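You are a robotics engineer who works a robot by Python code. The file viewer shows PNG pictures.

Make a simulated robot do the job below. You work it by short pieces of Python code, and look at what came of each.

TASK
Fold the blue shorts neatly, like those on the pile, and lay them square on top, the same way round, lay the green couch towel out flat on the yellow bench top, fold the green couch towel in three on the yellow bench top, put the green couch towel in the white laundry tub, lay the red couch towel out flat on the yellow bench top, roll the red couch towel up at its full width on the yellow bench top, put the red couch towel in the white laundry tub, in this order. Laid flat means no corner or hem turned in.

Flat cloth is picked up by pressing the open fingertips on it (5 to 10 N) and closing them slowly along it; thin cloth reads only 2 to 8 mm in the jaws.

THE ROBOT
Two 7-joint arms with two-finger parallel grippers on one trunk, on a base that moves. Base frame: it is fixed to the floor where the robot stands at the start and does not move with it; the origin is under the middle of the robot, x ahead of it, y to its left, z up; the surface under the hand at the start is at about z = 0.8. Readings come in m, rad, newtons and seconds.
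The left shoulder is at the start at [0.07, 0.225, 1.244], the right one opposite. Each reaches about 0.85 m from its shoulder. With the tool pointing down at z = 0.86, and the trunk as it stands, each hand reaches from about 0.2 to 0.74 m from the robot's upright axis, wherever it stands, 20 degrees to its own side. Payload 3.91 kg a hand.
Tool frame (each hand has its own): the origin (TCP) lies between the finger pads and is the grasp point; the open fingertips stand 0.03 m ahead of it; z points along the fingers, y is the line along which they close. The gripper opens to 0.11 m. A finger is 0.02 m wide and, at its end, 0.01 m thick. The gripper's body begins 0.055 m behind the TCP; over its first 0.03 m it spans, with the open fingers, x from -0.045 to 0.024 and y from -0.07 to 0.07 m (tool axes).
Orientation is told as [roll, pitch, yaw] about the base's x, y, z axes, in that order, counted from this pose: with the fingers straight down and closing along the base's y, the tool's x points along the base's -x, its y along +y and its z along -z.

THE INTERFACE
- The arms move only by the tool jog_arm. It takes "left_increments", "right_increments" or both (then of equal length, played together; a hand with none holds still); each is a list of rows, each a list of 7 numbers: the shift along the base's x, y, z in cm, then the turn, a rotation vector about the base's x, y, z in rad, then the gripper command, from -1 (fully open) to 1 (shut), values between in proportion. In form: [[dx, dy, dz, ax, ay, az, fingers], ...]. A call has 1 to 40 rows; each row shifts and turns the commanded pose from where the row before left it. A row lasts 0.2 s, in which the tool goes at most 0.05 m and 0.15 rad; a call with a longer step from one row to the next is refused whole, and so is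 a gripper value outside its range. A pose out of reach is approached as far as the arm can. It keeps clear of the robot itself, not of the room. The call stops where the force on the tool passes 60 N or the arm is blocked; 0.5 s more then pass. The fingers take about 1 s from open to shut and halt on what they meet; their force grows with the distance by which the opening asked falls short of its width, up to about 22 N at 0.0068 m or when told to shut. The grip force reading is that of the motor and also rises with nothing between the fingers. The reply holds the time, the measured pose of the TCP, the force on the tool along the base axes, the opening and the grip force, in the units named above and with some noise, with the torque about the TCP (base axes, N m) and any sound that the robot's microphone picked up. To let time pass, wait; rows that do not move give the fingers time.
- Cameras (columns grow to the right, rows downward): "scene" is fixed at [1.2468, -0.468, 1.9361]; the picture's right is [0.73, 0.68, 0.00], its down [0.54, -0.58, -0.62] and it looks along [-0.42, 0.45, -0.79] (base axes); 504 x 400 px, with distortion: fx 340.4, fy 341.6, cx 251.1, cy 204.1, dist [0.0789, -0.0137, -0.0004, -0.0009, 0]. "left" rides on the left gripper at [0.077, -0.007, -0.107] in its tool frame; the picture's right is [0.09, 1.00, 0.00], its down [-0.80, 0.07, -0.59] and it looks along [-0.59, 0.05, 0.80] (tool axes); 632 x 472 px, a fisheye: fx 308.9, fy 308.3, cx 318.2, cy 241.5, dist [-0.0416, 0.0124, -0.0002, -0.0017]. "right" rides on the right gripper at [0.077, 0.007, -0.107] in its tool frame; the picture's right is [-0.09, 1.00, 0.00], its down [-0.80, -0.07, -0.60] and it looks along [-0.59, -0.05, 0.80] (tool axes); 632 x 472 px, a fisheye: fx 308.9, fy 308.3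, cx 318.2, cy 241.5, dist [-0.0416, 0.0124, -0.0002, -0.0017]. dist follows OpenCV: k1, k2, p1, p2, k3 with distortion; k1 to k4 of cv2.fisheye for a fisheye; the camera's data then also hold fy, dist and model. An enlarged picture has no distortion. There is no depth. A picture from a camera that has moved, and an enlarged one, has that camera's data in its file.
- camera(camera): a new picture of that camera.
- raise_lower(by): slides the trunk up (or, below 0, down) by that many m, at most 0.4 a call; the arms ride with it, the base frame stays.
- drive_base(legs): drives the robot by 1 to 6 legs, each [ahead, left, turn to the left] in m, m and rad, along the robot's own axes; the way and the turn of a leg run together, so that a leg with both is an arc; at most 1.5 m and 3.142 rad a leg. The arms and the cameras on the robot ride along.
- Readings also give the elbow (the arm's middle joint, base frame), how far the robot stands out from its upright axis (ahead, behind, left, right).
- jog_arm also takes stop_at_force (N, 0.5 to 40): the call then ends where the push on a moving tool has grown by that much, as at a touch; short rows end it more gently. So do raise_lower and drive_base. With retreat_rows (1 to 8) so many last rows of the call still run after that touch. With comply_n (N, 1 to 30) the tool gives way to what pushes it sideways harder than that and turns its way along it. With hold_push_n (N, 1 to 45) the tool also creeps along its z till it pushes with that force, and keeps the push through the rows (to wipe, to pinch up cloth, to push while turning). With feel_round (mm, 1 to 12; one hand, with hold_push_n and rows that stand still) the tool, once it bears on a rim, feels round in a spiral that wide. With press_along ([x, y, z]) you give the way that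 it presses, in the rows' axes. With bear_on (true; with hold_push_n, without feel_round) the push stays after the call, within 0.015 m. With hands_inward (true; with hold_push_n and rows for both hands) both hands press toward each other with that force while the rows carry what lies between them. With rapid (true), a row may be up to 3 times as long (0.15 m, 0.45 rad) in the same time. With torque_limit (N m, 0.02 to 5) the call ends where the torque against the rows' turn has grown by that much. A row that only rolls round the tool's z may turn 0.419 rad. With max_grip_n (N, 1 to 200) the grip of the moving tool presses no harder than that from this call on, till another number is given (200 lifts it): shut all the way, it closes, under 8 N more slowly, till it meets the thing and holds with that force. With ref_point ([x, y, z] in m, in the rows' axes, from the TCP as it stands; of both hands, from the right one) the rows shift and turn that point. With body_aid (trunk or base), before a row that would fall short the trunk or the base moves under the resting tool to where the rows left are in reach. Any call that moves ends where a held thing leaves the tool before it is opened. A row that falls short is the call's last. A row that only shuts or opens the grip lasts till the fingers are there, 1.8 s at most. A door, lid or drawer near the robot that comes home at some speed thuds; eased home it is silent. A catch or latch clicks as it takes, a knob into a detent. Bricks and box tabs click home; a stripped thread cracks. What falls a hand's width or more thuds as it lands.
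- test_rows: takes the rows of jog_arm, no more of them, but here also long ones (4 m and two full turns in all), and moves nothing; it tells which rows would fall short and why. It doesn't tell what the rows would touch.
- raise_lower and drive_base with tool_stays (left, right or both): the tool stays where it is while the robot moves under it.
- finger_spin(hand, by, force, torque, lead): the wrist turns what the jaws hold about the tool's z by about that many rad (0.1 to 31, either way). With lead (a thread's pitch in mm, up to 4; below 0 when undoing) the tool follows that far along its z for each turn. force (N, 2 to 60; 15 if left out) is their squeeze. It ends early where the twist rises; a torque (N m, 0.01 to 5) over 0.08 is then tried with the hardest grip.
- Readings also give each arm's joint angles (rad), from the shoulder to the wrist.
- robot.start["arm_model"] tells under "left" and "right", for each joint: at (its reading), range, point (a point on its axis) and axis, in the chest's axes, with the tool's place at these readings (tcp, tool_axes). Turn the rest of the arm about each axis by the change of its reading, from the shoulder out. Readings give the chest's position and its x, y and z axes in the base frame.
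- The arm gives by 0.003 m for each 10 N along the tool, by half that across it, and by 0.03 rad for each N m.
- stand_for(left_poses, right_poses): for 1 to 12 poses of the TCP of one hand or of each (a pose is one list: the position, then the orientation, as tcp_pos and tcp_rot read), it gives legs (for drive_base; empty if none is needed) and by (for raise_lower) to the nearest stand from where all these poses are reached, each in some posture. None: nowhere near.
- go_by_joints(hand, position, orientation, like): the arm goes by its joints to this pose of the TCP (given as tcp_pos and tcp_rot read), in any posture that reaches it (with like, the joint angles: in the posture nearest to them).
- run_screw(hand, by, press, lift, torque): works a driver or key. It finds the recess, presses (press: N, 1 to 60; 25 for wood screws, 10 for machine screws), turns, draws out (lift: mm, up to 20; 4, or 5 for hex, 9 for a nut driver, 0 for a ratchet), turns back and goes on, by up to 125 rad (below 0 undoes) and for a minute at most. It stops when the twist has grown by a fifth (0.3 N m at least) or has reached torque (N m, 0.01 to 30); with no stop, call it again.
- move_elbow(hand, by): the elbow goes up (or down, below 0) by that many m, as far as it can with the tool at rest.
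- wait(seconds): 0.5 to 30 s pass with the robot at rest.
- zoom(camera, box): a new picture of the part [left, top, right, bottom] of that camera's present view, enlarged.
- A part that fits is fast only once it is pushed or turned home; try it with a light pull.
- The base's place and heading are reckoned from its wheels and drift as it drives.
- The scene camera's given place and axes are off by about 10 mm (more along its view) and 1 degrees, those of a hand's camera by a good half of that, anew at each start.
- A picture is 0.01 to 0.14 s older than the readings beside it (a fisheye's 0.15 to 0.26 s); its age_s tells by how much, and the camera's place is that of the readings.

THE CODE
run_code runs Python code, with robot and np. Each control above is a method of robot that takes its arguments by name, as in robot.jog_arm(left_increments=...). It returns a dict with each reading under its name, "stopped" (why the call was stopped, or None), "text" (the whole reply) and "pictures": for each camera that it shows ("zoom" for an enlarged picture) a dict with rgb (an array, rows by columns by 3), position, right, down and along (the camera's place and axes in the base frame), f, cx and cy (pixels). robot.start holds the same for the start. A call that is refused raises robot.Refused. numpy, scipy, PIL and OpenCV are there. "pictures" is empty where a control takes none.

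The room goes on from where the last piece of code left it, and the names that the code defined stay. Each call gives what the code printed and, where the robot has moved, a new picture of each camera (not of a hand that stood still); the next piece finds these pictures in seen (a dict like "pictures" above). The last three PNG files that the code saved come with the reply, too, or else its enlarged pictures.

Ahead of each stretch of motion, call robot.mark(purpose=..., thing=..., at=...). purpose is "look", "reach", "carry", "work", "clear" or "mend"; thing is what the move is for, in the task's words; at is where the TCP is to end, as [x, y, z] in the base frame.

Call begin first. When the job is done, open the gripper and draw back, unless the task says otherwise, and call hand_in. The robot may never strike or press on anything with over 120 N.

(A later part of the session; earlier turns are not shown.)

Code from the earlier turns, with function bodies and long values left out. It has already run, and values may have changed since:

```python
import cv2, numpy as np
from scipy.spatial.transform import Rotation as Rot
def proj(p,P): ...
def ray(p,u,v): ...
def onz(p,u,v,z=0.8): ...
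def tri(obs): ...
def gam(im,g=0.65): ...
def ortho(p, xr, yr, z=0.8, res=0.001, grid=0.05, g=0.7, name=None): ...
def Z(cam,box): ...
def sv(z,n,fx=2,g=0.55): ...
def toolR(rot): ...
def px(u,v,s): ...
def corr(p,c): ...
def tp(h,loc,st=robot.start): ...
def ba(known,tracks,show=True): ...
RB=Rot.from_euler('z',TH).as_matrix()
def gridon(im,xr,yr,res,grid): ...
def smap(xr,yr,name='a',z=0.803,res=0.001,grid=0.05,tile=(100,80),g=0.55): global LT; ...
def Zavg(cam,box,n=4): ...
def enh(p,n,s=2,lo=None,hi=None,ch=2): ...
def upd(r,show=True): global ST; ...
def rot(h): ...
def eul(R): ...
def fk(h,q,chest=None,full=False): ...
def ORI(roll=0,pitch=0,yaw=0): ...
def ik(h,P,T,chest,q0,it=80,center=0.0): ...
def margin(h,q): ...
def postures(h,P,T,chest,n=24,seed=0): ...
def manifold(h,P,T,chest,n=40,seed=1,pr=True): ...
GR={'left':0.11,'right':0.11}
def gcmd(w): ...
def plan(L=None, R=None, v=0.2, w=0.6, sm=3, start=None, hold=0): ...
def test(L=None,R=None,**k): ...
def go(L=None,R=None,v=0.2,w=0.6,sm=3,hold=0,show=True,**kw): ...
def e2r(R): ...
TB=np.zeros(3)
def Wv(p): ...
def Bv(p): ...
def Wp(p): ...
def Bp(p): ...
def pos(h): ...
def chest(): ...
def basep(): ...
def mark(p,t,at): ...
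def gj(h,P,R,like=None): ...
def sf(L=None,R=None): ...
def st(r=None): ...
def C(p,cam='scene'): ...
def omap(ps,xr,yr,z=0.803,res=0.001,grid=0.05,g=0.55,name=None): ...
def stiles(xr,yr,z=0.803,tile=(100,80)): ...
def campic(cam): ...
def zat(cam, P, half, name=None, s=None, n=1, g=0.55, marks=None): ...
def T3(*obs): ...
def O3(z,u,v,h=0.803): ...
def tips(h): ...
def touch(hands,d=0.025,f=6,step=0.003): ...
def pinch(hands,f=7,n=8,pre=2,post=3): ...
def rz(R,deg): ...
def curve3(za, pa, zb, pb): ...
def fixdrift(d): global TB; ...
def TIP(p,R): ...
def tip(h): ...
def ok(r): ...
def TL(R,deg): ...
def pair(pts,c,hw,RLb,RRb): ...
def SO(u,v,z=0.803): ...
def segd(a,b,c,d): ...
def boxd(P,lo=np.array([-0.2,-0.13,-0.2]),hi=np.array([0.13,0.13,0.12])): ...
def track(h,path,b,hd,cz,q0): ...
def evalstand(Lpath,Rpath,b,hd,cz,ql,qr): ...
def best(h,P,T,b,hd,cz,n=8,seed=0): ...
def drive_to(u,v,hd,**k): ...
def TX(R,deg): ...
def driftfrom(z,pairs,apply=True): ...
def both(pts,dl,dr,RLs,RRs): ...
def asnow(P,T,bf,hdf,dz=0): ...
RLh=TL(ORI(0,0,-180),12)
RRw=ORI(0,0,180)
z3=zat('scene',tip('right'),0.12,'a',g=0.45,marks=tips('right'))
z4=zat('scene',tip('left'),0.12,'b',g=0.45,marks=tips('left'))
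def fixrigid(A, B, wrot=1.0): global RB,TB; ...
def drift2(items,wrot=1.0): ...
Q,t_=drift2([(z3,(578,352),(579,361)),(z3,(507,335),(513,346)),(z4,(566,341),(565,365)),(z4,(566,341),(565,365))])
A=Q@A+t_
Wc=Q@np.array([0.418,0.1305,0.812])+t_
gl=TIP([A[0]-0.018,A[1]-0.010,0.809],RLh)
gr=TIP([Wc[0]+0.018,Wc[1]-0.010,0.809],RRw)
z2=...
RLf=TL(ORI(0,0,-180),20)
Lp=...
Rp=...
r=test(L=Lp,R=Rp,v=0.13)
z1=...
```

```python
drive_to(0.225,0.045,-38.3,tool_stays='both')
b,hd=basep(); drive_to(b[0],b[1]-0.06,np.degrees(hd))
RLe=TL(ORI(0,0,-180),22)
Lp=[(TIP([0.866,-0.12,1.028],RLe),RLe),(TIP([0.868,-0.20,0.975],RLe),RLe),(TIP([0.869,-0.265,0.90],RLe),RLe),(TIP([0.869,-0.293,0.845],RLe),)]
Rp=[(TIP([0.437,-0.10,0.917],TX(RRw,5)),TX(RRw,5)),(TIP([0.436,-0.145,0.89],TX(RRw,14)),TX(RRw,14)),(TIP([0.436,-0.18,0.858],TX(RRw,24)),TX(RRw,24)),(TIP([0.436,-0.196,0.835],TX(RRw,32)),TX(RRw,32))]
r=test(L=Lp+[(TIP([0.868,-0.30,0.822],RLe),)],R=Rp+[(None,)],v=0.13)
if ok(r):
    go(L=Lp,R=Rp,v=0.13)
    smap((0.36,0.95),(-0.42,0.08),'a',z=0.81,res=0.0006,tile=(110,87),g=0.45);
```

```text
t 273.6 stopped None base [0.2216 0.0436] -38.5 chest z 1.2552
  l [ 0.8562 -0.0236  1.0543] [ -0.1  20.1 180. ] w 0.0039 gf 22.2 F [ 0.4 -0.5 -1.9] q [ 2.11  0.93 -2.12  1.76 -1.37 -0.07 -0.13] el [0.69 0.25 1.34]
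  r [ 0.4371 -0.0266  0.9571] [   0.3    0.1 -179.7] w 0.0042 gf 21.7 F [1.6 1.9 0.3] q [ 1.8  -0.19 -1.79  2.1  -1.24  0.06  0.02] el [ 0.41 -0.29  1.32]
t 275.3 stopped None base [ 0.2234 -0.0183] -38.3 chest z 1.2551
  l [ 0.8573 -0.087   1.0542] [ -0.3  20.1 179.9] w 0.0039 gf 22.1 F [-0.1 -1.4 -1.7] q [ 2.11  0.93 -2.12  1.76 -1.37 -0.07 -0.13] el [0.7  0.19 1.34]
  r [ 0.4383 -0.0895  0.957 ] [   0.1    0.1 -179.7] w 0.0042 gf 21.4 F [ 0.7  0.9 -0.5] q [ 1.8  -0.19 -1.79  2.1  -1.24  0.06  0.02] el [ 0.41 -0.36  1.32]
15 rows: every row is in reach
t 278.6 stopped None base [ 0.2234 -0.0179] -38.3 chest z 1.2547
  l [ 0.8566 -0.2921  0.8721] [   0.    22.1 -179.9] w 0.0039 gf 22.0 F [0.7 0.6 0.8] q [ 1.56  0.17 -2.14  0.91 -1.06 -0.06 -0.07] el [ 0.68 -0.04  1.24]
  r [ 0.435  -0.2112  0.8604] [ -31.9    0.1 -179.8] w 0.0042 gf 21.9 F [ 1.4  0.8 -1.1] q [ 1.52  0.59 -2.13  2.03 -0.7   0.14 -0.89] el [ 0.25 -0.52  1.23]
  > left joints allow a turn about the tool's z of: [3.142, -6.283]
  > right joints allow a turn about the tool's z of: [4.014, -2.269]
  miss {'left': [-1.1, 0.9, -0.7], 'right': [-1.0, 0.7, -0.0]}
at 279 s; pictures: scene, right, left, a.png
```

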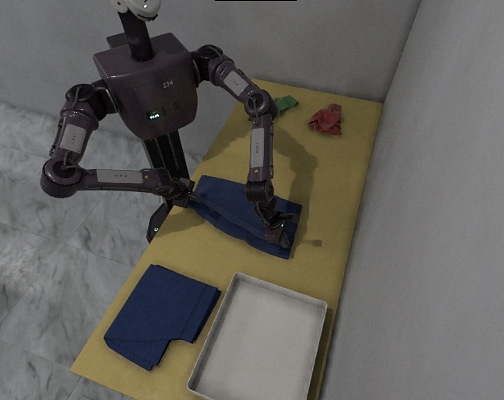

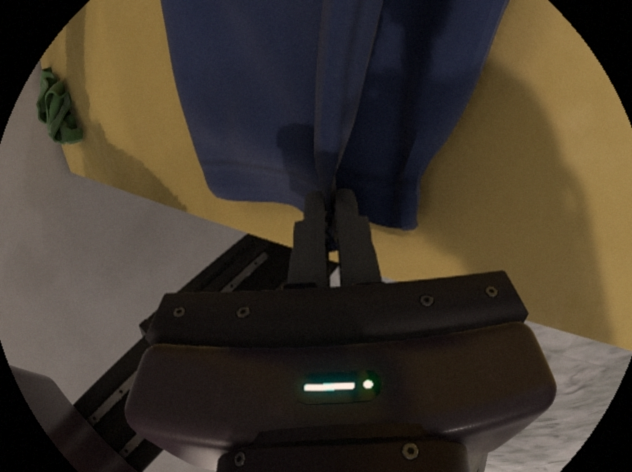

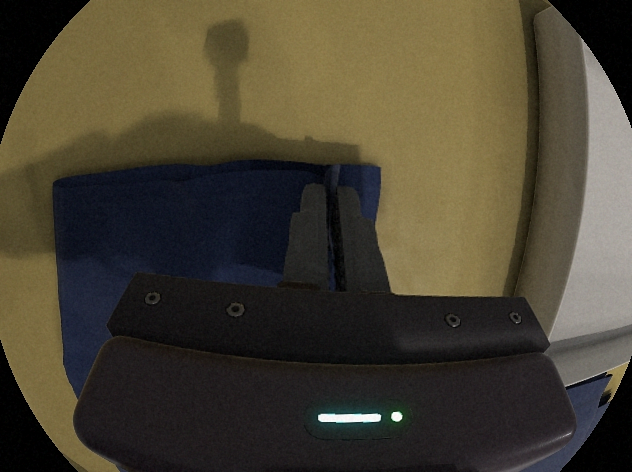

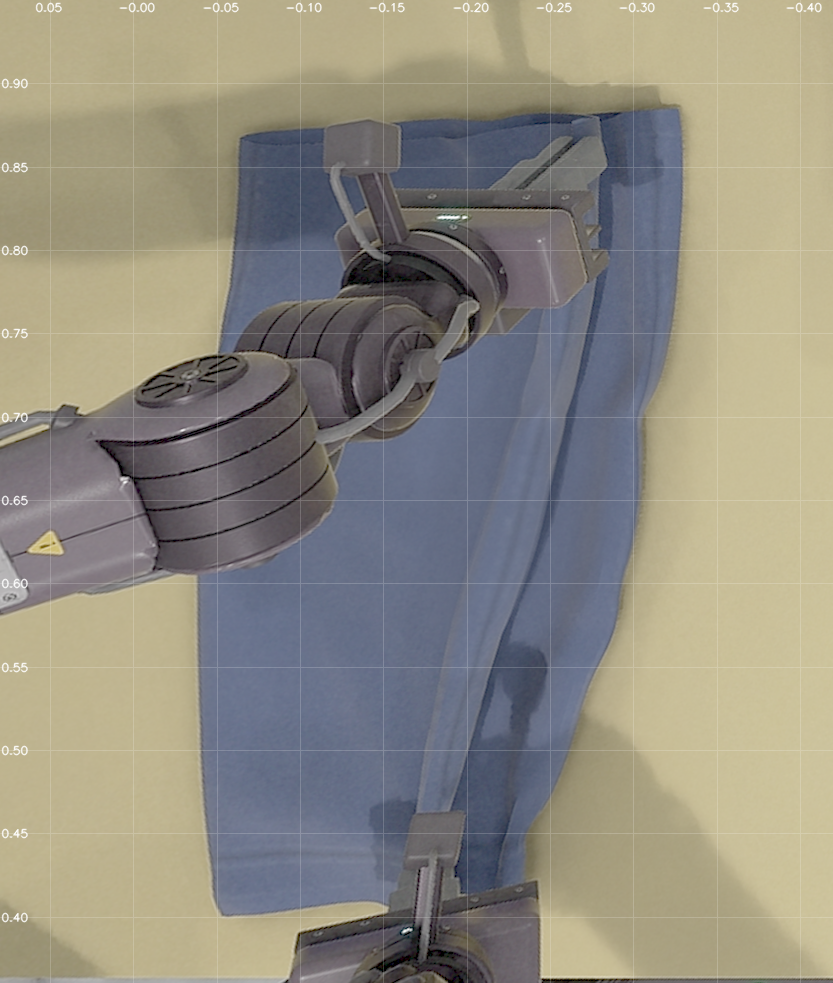

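```python
RRe=TX(RRw,22)
tl=np.array([0.873,-0.296,0.819]); tr=np.array([0.442,-0.200,0.822])
Lp=[(TIP(tl,RLe),RLe),(None,None,0.022),(TIP(tl+[0,-0.04,-0.002],RLe),),(TIP(tl+[-0.01,-0.045,0.05],RLe),),([0.84,-0.16,0.99],TL(ORI(0,0,-150),15),0.05)]
Rp=[(TIP(tr,RRe),RRe),(None,None,0.022),(TIP(tr+[0,-0.045,-0.004],RRe),),(TIP(tr+[0,-0.06,0.05],RRe),),([0.48,-0.33,0.96],ORI(0,0,215),0.08)]
v=[0.06,0.1,0.06,0.12,0.2]
r=test(L=Lp,R=Rp,v=v)
if ok(r):
    mark('clear','blue shorts',Lp[-1][0]); go(L=Lp,R=Rp,v=v)
    smap((0.36,0.95),(-0.42,0.08),'a',z=0.812,res=0.0006,tile=(110,87),g=0.45);
```

```text
18 rows: every row is in reach
t 283.8 stopped None base [ 0.2234 -0.0179] -38.3 chest z 1.2558
  l [ 0.8401 -0.1613  0.9906] [   7.5   12.8 -149.4] w 0.0486 gf 0.1 F [ 1.2  0.7 -1.8] q [ 1.83  0.72 -1.97  1.55 -1.32 -0.07  0.43] el [0.72 0.12 1.31]
  r [ 0.481  -0.3292  0.9602] [   0.    -0.1 -145.4] w 0.0801 gf 0.1 F [0.2 0.8 0.4] q [ 2.    0.42 -2.15  2.05 -1.05  0.17 -1.28] el [ 0.28 -0.48  1.36]
  > left joints allow a turn about the tool's z of: [3.665, -2.618]
  > right joints allow a turn about the tool's z of: [4.363, -1.92]
  miss {'left': [0.1, -1.3, 0.6], 'right': [1.0, 0.8, 0.2]}
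at 284 s; pictures: scene, right, left, a.png
```

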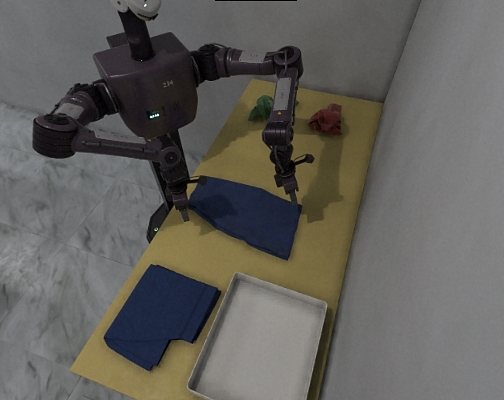

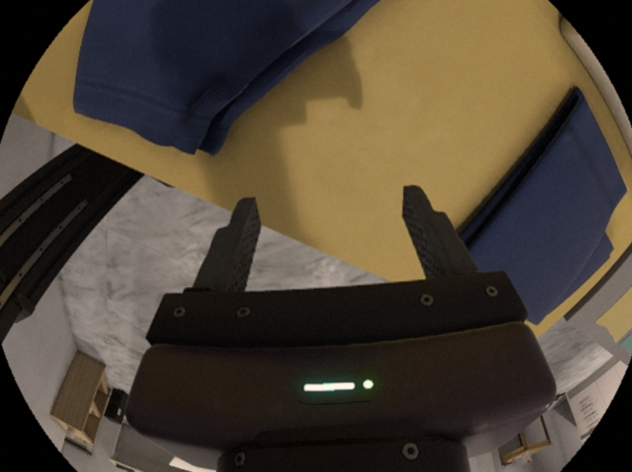

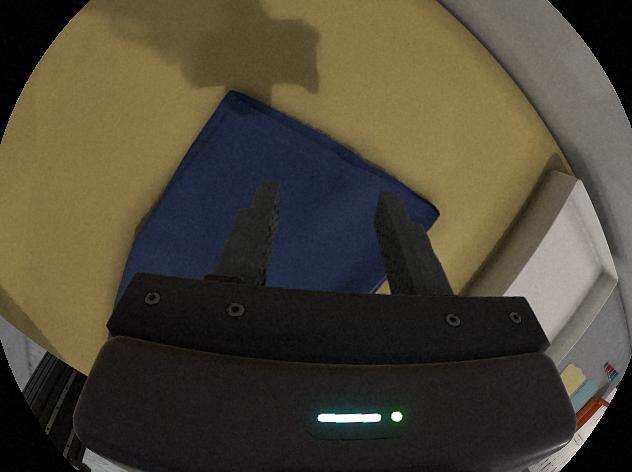

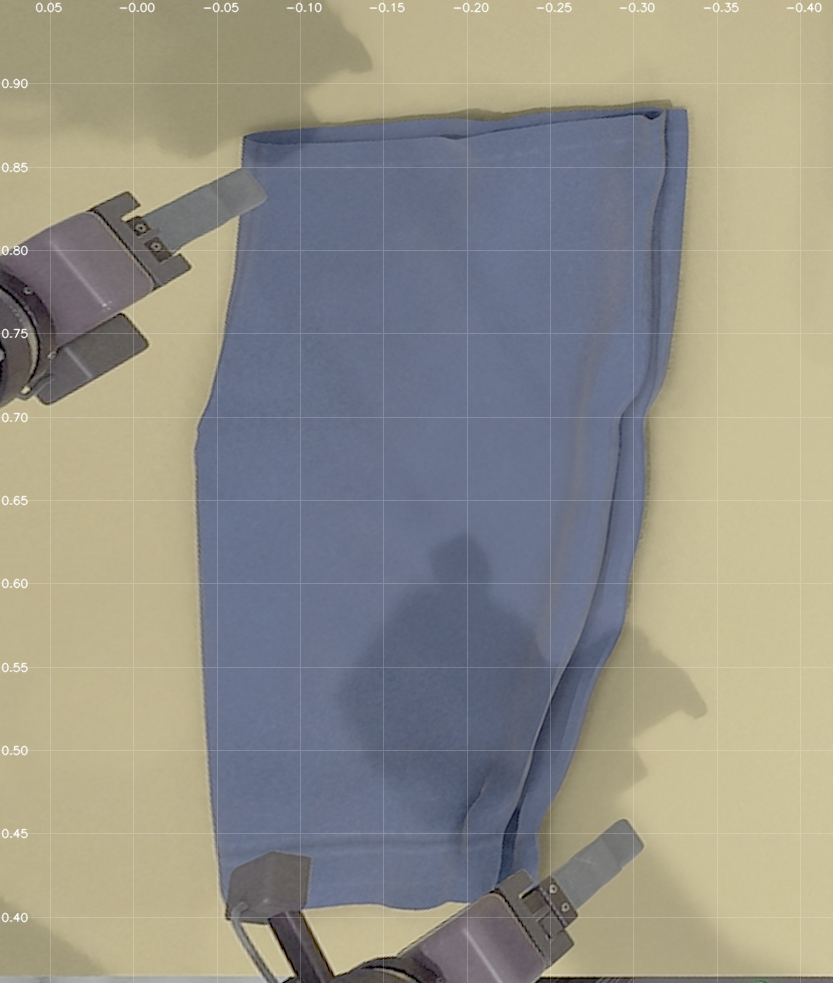

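```python
mark('reach','blue shorts',[0.43,-0.075,0.835])
drive_to(0.14,-0.135,0)
RLw=TL(ORI(0,-10,-90),6); RRw=TL(ORI(0,-10,90),6)
Lp=[([0.56,0.03,0.98],ORI(0,-5,-100),0.064),([0.425,-0.06,0.93],RLw)]; Rp=[([0.50,-0.27,0.96],ORI(0,-5,165),0.064),([0.425,-0.22,0.93],RRw)]
r=test(L=Lp,R=Rp,w=0.7)
if ok(r):
    go(L=Lp,R=Rp,w=0.7)
    z1=zat('left',[0.43,-0.09,0.81],0.07,'a',g=0.4,n=2); z2=zat('right',[0.43,-0.20,0.81],0.07,'b',g=0.4,n=2)
    z3=zat('scene',[0.42,-0.15,0.85],0.17,'c',g=0.42,n=2,marks=tips('right')+tips('left'))
```

```text
t 286.3 stopped None base [ 0.1402 -0.1368] 0.8 chest z 1.2558
  l [0.711  0.1409 0.9904] [   7.6   12.8 -110.3] w 0.0486 gf 0.0 F [ 0.3  0.5 -0.5] q [ 1.82  0.72 -1.97  1.55 -1.32 -0.07  0.43] el [0.44 0.28 1.31]
  r [ 0.5376 -0.2161  0.9603] [   0.    -0.1 -106.4] w 0.0801 gf 0.0 F [0.2 1.4 0.9] q [ 2.    0.42 -2.15  2.05 -1.05  0.17 -1.28] el [ 0.48 -0.46  1.36]
23 rows: every row is in reach
t 291.4 stopped None base [ 0.1402 -0.1368] 0.8 chest z 1.2533
  l [ 0.4253 -0.0607  0.9301] [  6.1  -9.9 -91. ] w 0.0634 gf 0.0 F [0.9 1.  0.3] q [ 1.7   0.6  -1.98  2.42 -1.1  -0.32  1.71] el [0.46 0.25 1.28]
  r [ 0.4249 -0.2214  0.9301] [ -6.1 -10.   90.8] w 0.064 gf 0.0 F [ 0.1 -0.  -1.6] q [ 1.7   0.69 -2.    2.46 -1.1  -0.34  1.69] el [ 0.46 -0.53  1.28]
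  > left joints allow a turn about the tool's z of: [4.887, -1.396]
  > right joints allow a turn about the tool's z of: [1.396, -4.887]
  miss {'left': [0.3, -0.7, 0.1], 'right': [-0.1, -1.4, 0.1]}
at 291 s; pictures: scene, right, left, a.png, b.png, c.png
```

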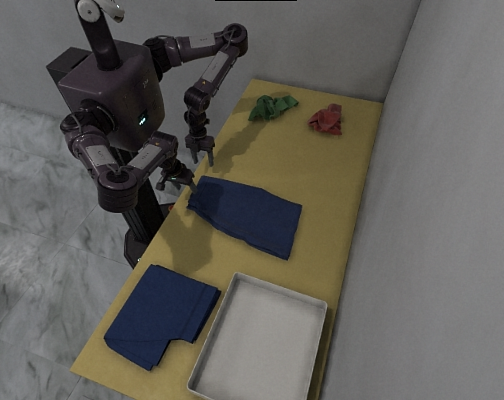

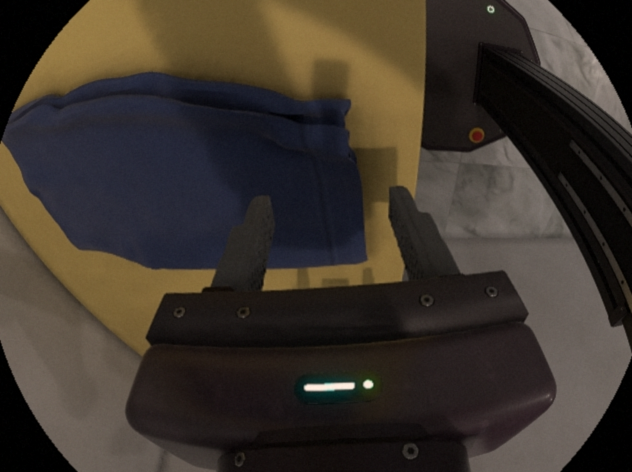

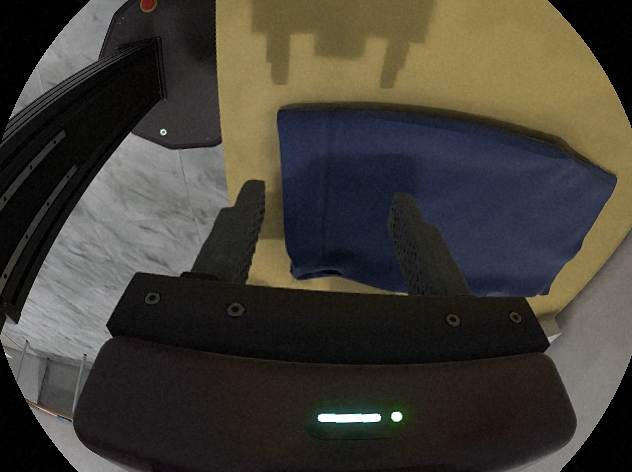

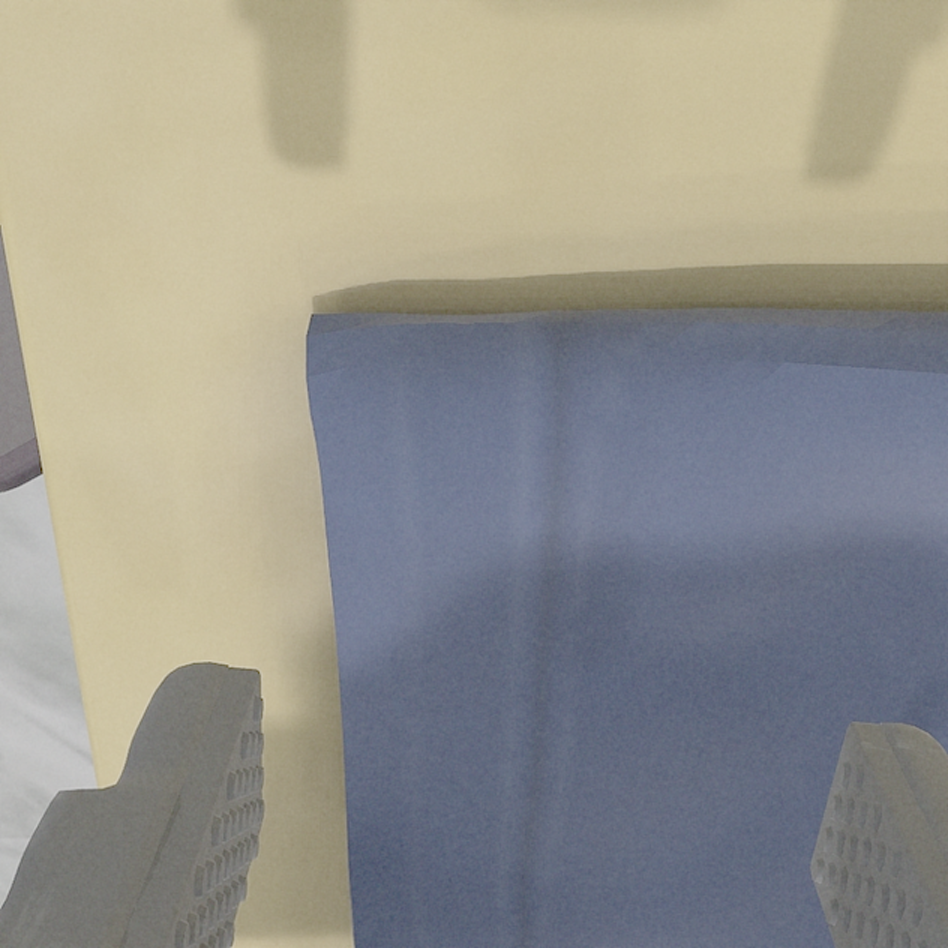

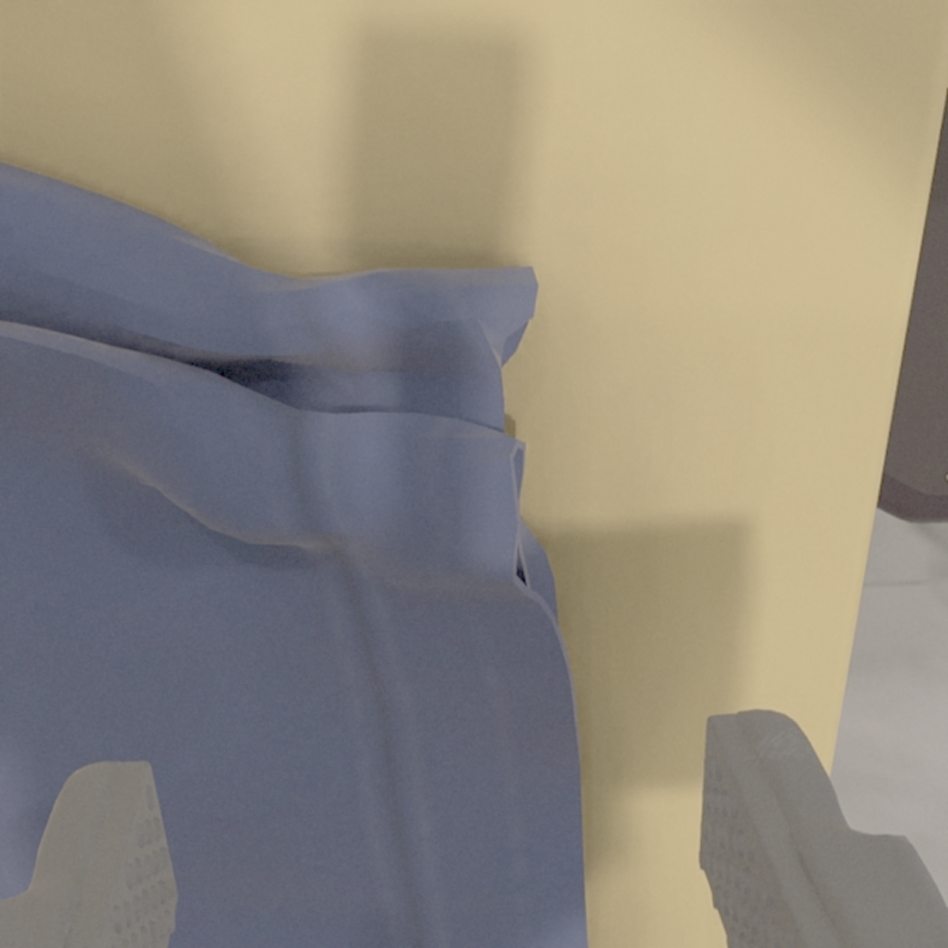

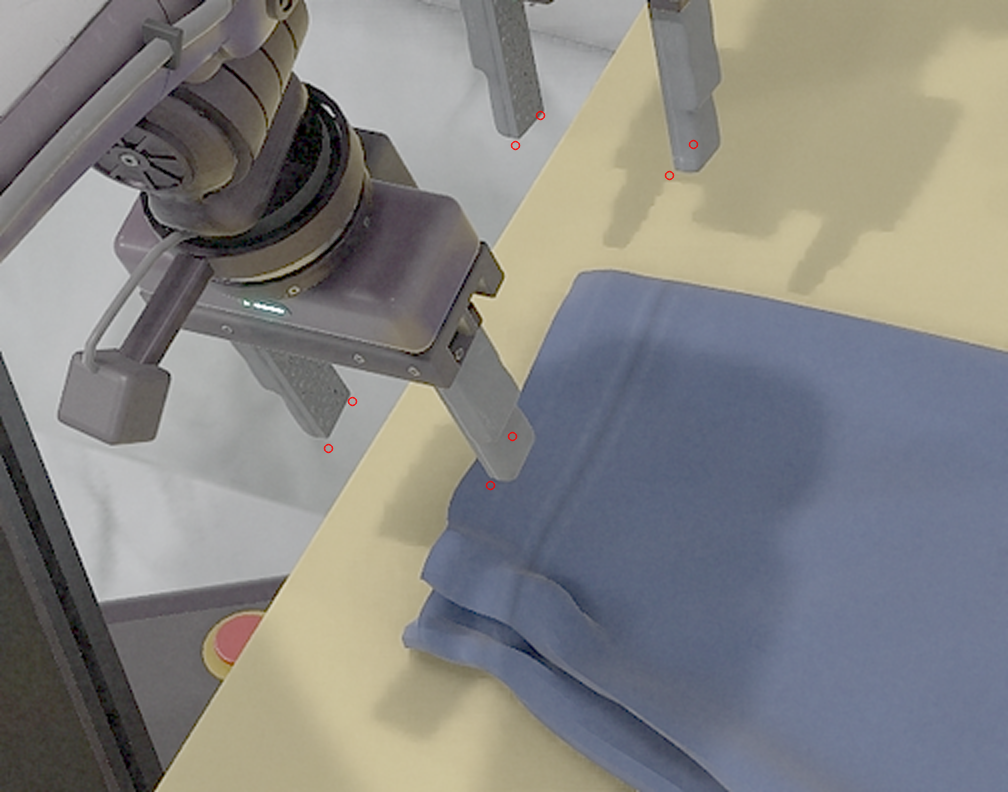

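```python
import inspect
st()
smap((0.3,1.1),(-0.9,0.1),'a')
```

```text
t 291.4 stopped None base [ 0.1402 -0.1368] 0.8 chest z 1.2533
  l [ 0.4253 -0.0607  0.9301] [  6.1  -9.9 -91. ] w 0.0634 gf 0.0 F [0.9 1.  0.3] q [ 1.7   0.6  -1.98  2.42 -1.1  -0.32  1.71] el [0.46 0.25 1.28]
  r [ 0.4249 -0.2214  0.9301] [ -6.1 -10.   90.8] w 0.064 gf 0.0 F [ 0.1 -0.  -1.6] q [ 1.7   0.69 -2.    2.46 -1.1  -0.34  1.69] el [ 0.46 -0.53  1.28]
at 291 s; pictures: a.png
```

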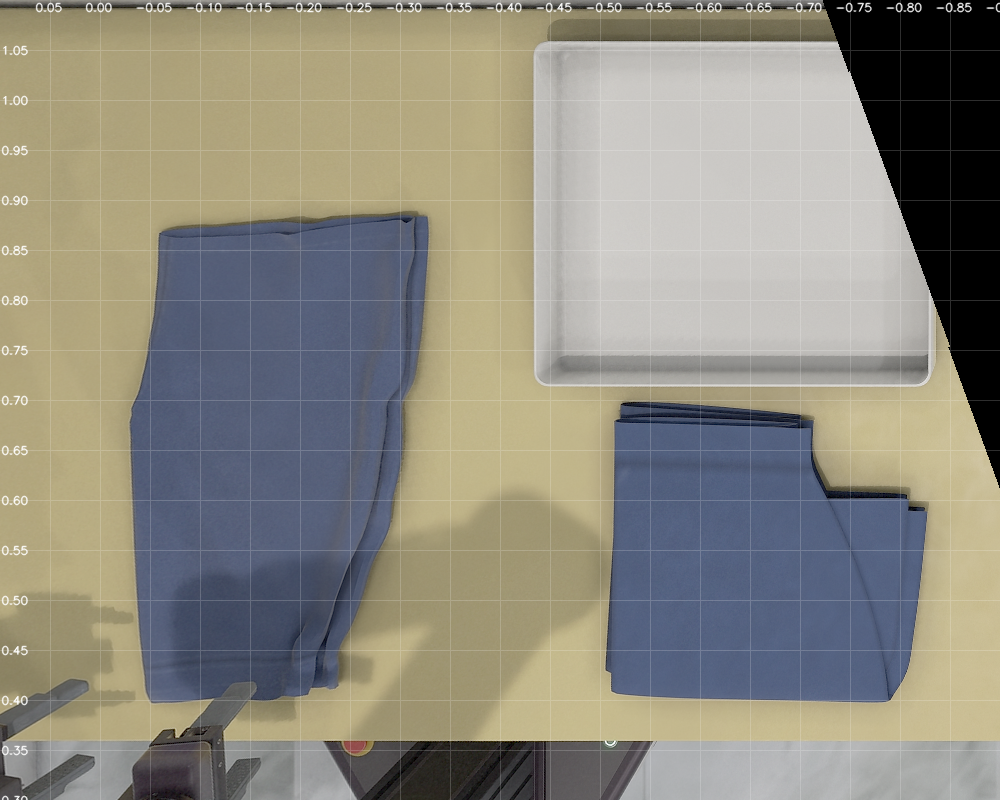

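```python
z1=zat('left',[0.42,-0.08,0.81],0.09,'a',marks=[[0.40,-0.05,0.803],[0.40,-0.10,0.803],[0.45,-0.05,0.803],[0.45,-0.10,0.803]])
z2=zat('right',[0.42,-0.2,0.81],0.09,'b',marks=[[0.40,-0.2,0.803],[0.40,-0.25,0.803],[0.45,-0.2,0.803],[0.45,-0.25,0.803]])
z3=zat('scene',[0.45,-0.15,0.81],0.13,'c',n=3)
```

```text
at 291 s; pictures: a.png, b.png, c.png
```

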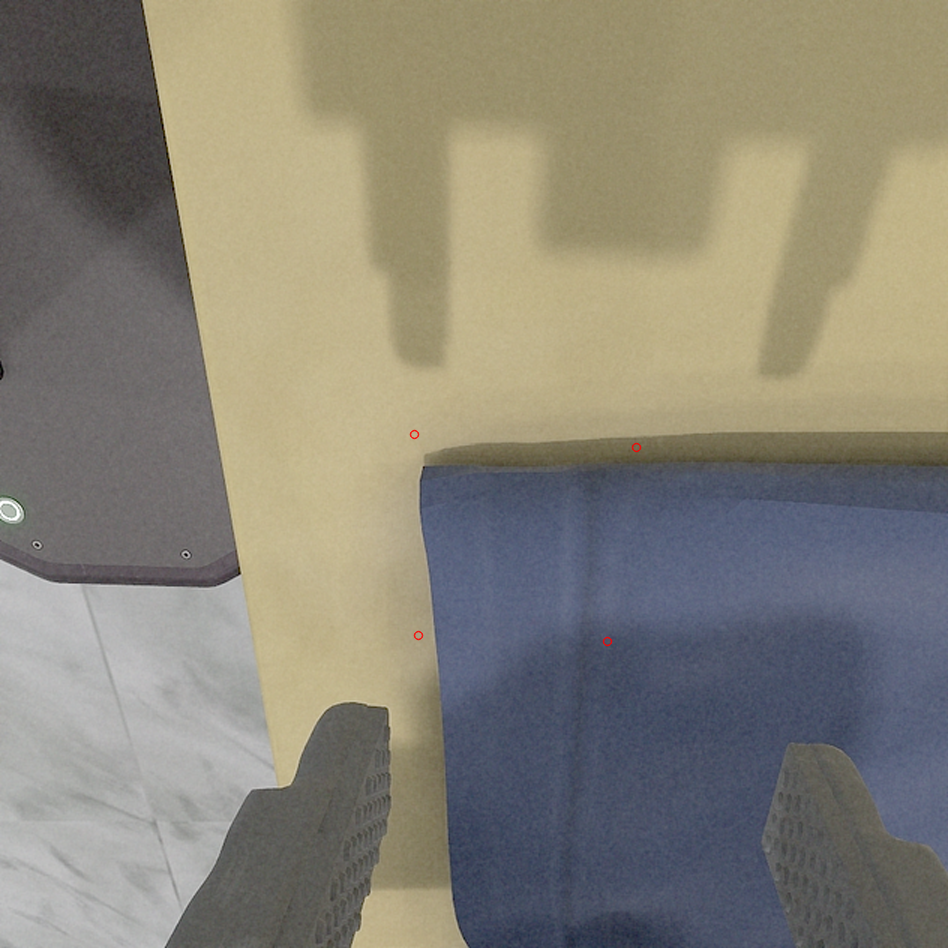

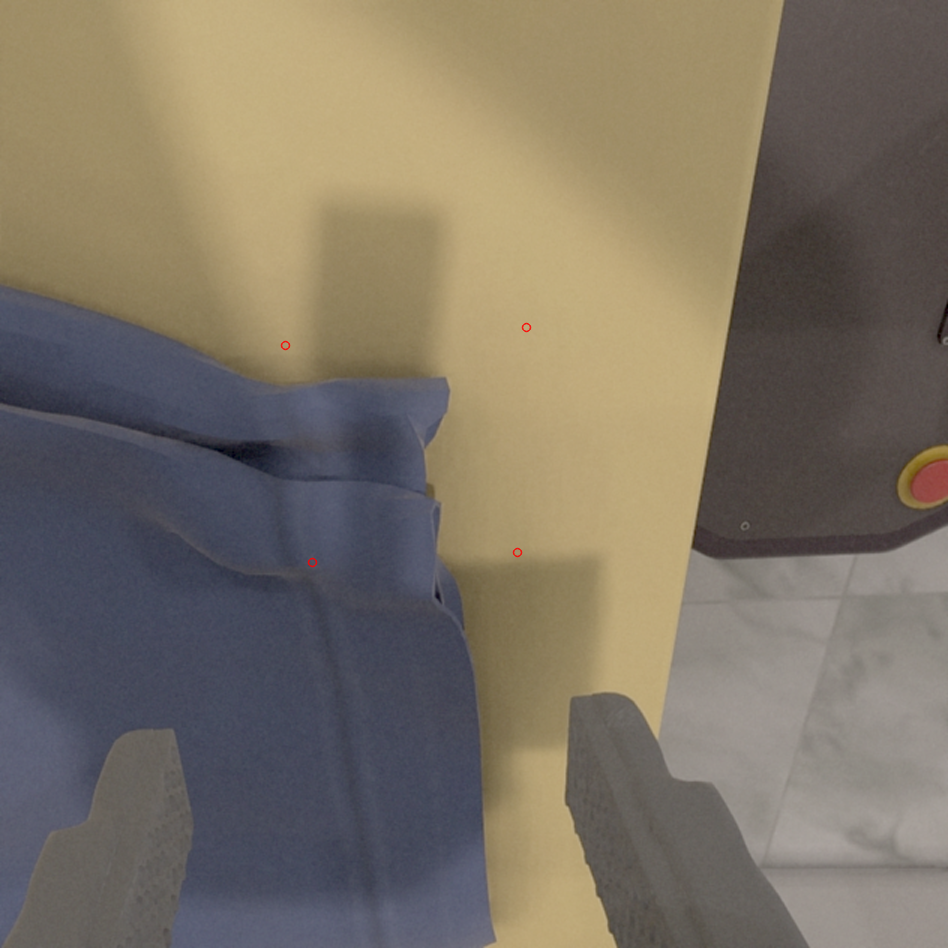

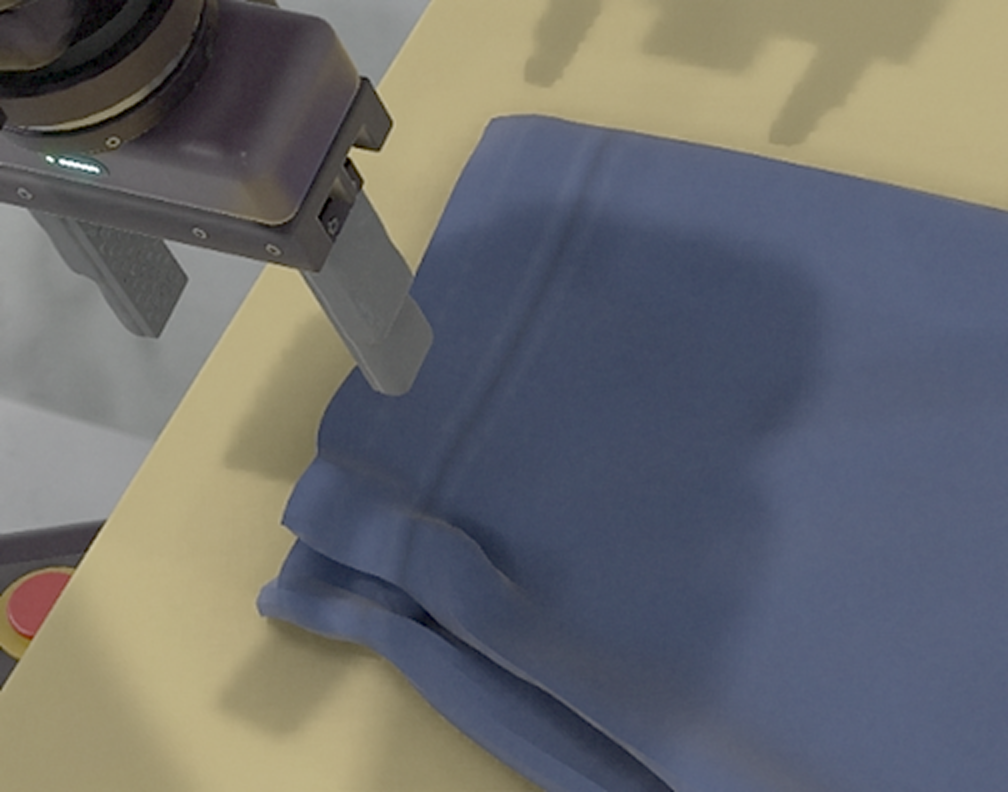

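```python
T3((z2,438,503),(z3,286,522)); T3((z2,448,380),(z3,262,607)); T3((z2,437,600),(z3,320,455)); T3((z1,424,467),(z3,492,120))
for p in [(470,680),(485,850),(490,930)]: print([O3(z2,*p,h).round(4) for h in(0.81,0.82,0.83)])
for p in [(432,600),(445,760),(455,900)]: print([O3(z1,*p,h).round(4) for h in(0.81,0.82,0.83)])
```

```text
[ 0.4185 -0.2227  0.8253] miss mm [1.6 1.6]
[ 0.4167 -0.2408  0.8084] miss mm [2. 2.]
[ 0.419  -0.2012  0.8286] miss mm [1.9 1.9]
[ 0.4014 -0.0554  0.808 ] miss mm [0.8 0.8]
[array([ 0.4114, -0.1682,  0.81  ]), array([ 0.4114, -0.1754,  0.82  ]), array([ 0.4115, -0.1826,  0.83  ])]
[array([ 0.4068, -0.1051,  0.81  ]), array([ 0.4071, -0.1152,  0.82  ]), array([ 0.4074, -0.1253,  0.83  ])]
[array([ 0.4048, -0.0672,  0.81  ]), array([ 0.4051, -0.0791,  0.82  ]), array([ 0.4055, -0.0909,  0.83  ])]
[array([ 0.4038, -0.086 ,  0.81  ]), array([ 0.4038, -0.0804,  0.82  ]), array([ 0.4038, -0.0749,  0.83  ])]
[array([ 0.4072, -0.1353,  0.81  ]), array([ 0.4071, -0.1274,  0.82  ]), array([ 0.4069, -0.1195,  0.83  ])]
[array([ 0.4108, -0.1934,  0.81  ]), array([ 0.4105, -0.1827,  0.82  ]), array([ 0.4102, -0.172 ,  0.83  ])]
at 291 s; pictures: none, as the robot has not moved
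```

```python
RL0=ORI(0,-10,-90); RR0=ORI(0,-10,90)
def pr2(pts,vl,vr,du=0.0,RLb=RL0,RRb=RR0):
    Lp=[];Rp=[]
    for u,z,t in pts:
        a=TL(RLb,t);b=TL(RRb,t)
        Lp.append((TIP([u,vl,z],a),a)); Rp.append((TIP([u+du,vr,z],b),b))
    return Lp,Rp
pts=[(0.425,0.812,6),(0.44,0.86,6),(0.50,0.95,8),(0.58,1.0,12),(0.66,1.01,16),(0.75,0.975,20),(0.82,0.91,24),(0.865,0.83,26)]
L,R=pr2(pts,-0.078,-0.195,0.008)
test(L,R)
pts2=pts[:-1]+[(0.865,0.83,26),(0.92,0.83,32)]
L,R=pr2(pts2,-0.078,-0.195,0.008)
test(L,R)
```

```text
20 rows: every row is in reach
21 rows: every row is in reach
at 291 s; pictures: scene
```

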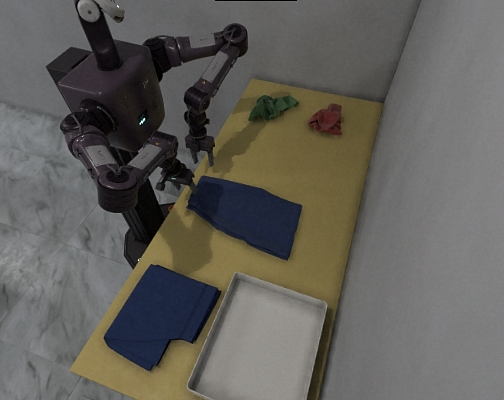

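```python
mark('reach','blue shorts',[0.425,-0.078,0.84])
a=TL(RL0,6); b=TL(RR0,6)
go(L=[(TIP([0.425,-0.078,0.84],a),a,0.064),(TIP([0.425,-0.078,0.813],a),a,0.064)],R=[(TIP([0.434,-0.197,0.84],b),b,0.064),(TIP([0.434,-0.197,0.813],b),b,0.064)],v=[0.15,0.07])
z1=zat('left',tip('left'),0.07,'a'); z2=zat('right',tip('right'),0.07,'b'); z3=zat('scene',[0.45,-0.15,0.81],0.13,'c',n=2)
```

```text
t 293.9 stopped None base [ 0.1401 -0.1368] 0.8 chest z 1.2556
  l [ 0.421  -0.0719  0.8426] [  6.   -9.9 -91. ] w 0.0634 gf 0.0 F [-0.4  0.7 -0.1] q [ 1.48  0.52 -2.14  2.23 -0.91 -0.53  1.52] el [0.48 0.23 1.22]
  r [ 0.4301 -0.2024  0.8423] [-5.9 -9.8 91.3] w 0.064 gf 0.1 F [ 1.1 -0.5  0.1] q [ 1.48  0.57 -2.13  2.22 -0.91 -0.52  1.48] el [ 0.48 -0.5   1.22]
  > left joints allow a turn about the tool's z of: [4.712, -1.571]
  > right joints allow a turn about the tool's z of: [1.571, -4.712]
  miss {'left': [-0.9, 0.9, 0.2], 'right': [-0.8, -0.2, -0.1]}
at 294 s; pictures: scene, right, left, a.png, b.png, c.png
```

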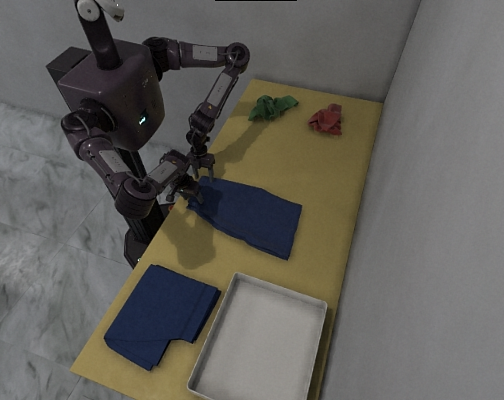

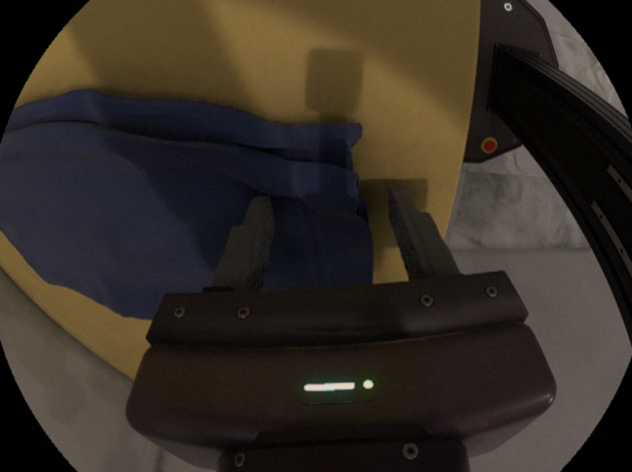

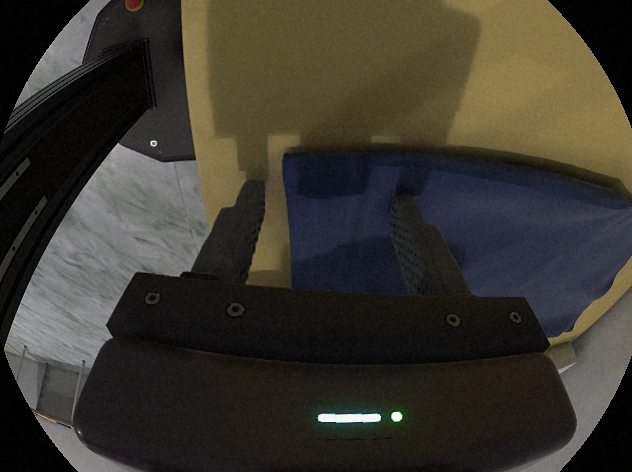

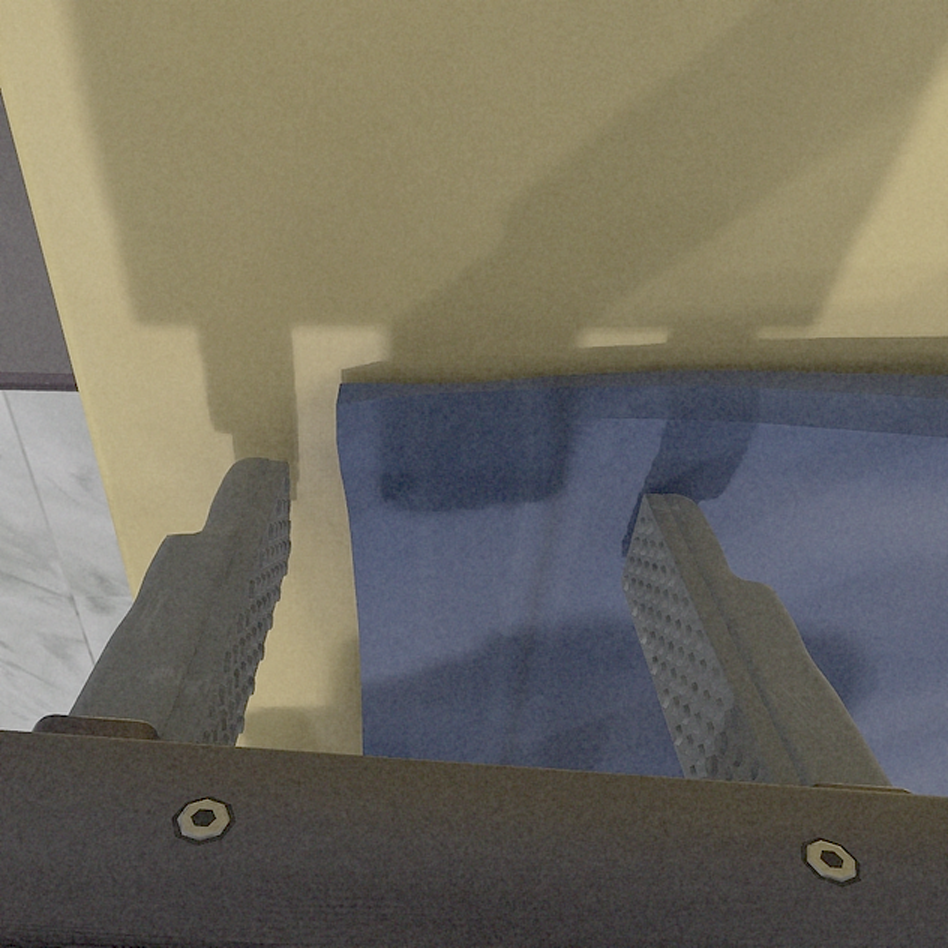

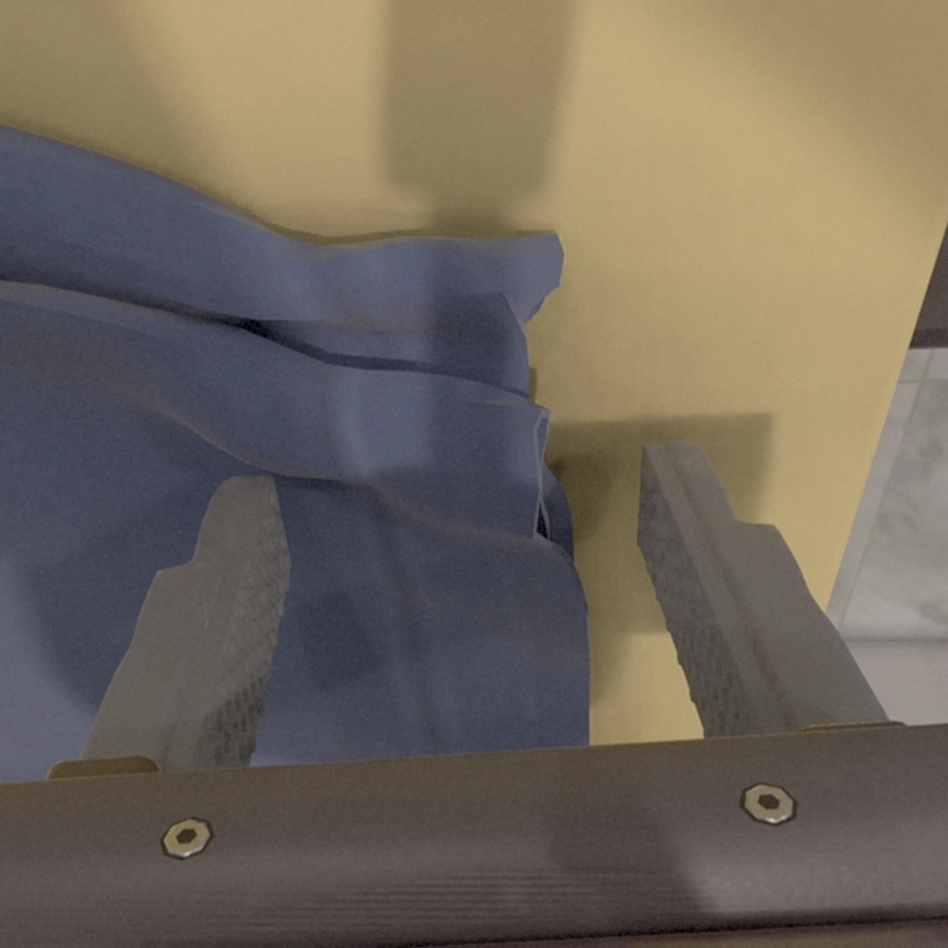

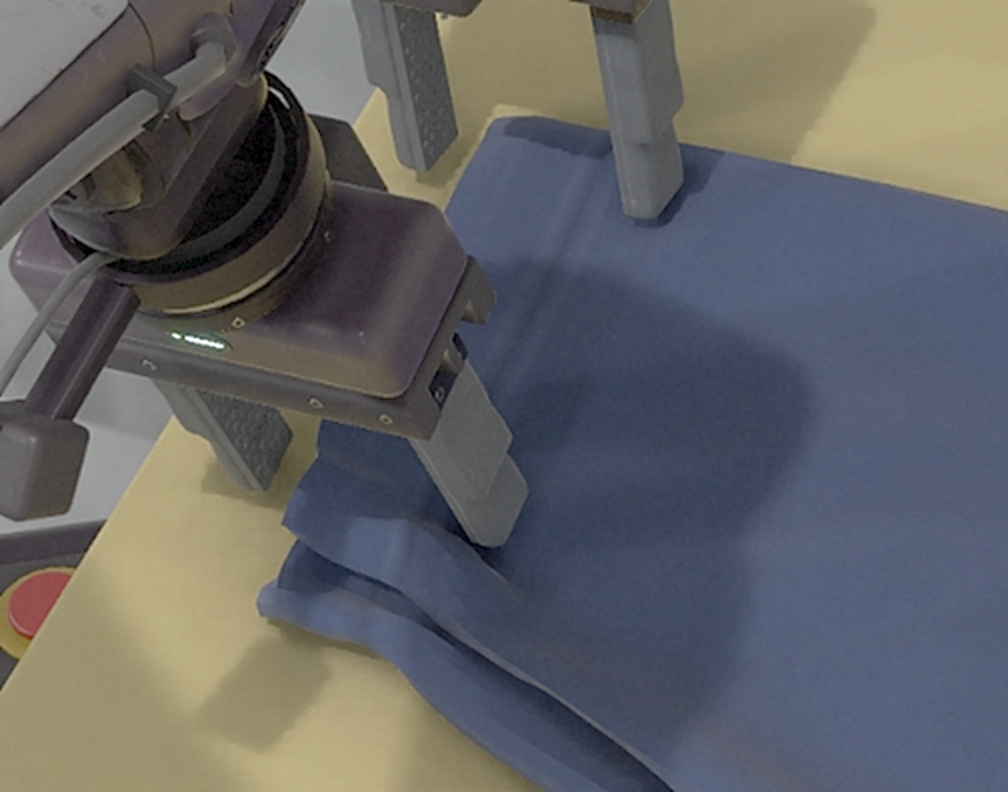

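```python
r=pinch(['left','right'],f=7,n=9,pre=4,post=3)
z1=zat('left',tip('left'),0.07,'a'); z2=zat('right',tip('right'),0.07,'b'); z3=zat('scene',[0.45,-0.15,0.81],0.13,'c',n=2)
```

```text
t 304.5 stopped None base [ 0.1402 -0.1368] 0.8 chest z 1.2556
  l [ 0.4242 -0.0747  0.8372] [  6.5 -10.  -91.1] w 0.007 gf 21.8 F [2.4 0.  7.4] q [ 1.46  0.51 -2.14  2.2  -0.9  -0.54  1.5 ] el [0.48 0.23 1.22]
  r [ 0.4314 -0.1998  0.8347] [ -6.1 -10.   91.5] w 0.0104 gf 21.7 F [-0.7  0.2  6.3] q [ 1.45  0.56 -2.13  2.2  -0.89 -0.53  1.46] el [ 0.48 -0.5   1.21]
  > left_mean force: [-0.91, 1.53, 6.13]
  > right_mean force: [1.08, -0.88, 5.75]
  > left joints allow a turn about the tool's z of: [4.712, -1.745]
  > right joints allow a turn about the tool's z of: [1.745, -4.712]
at 305 s; pictures: scene, right, left, a.png, b.png, c.png
```

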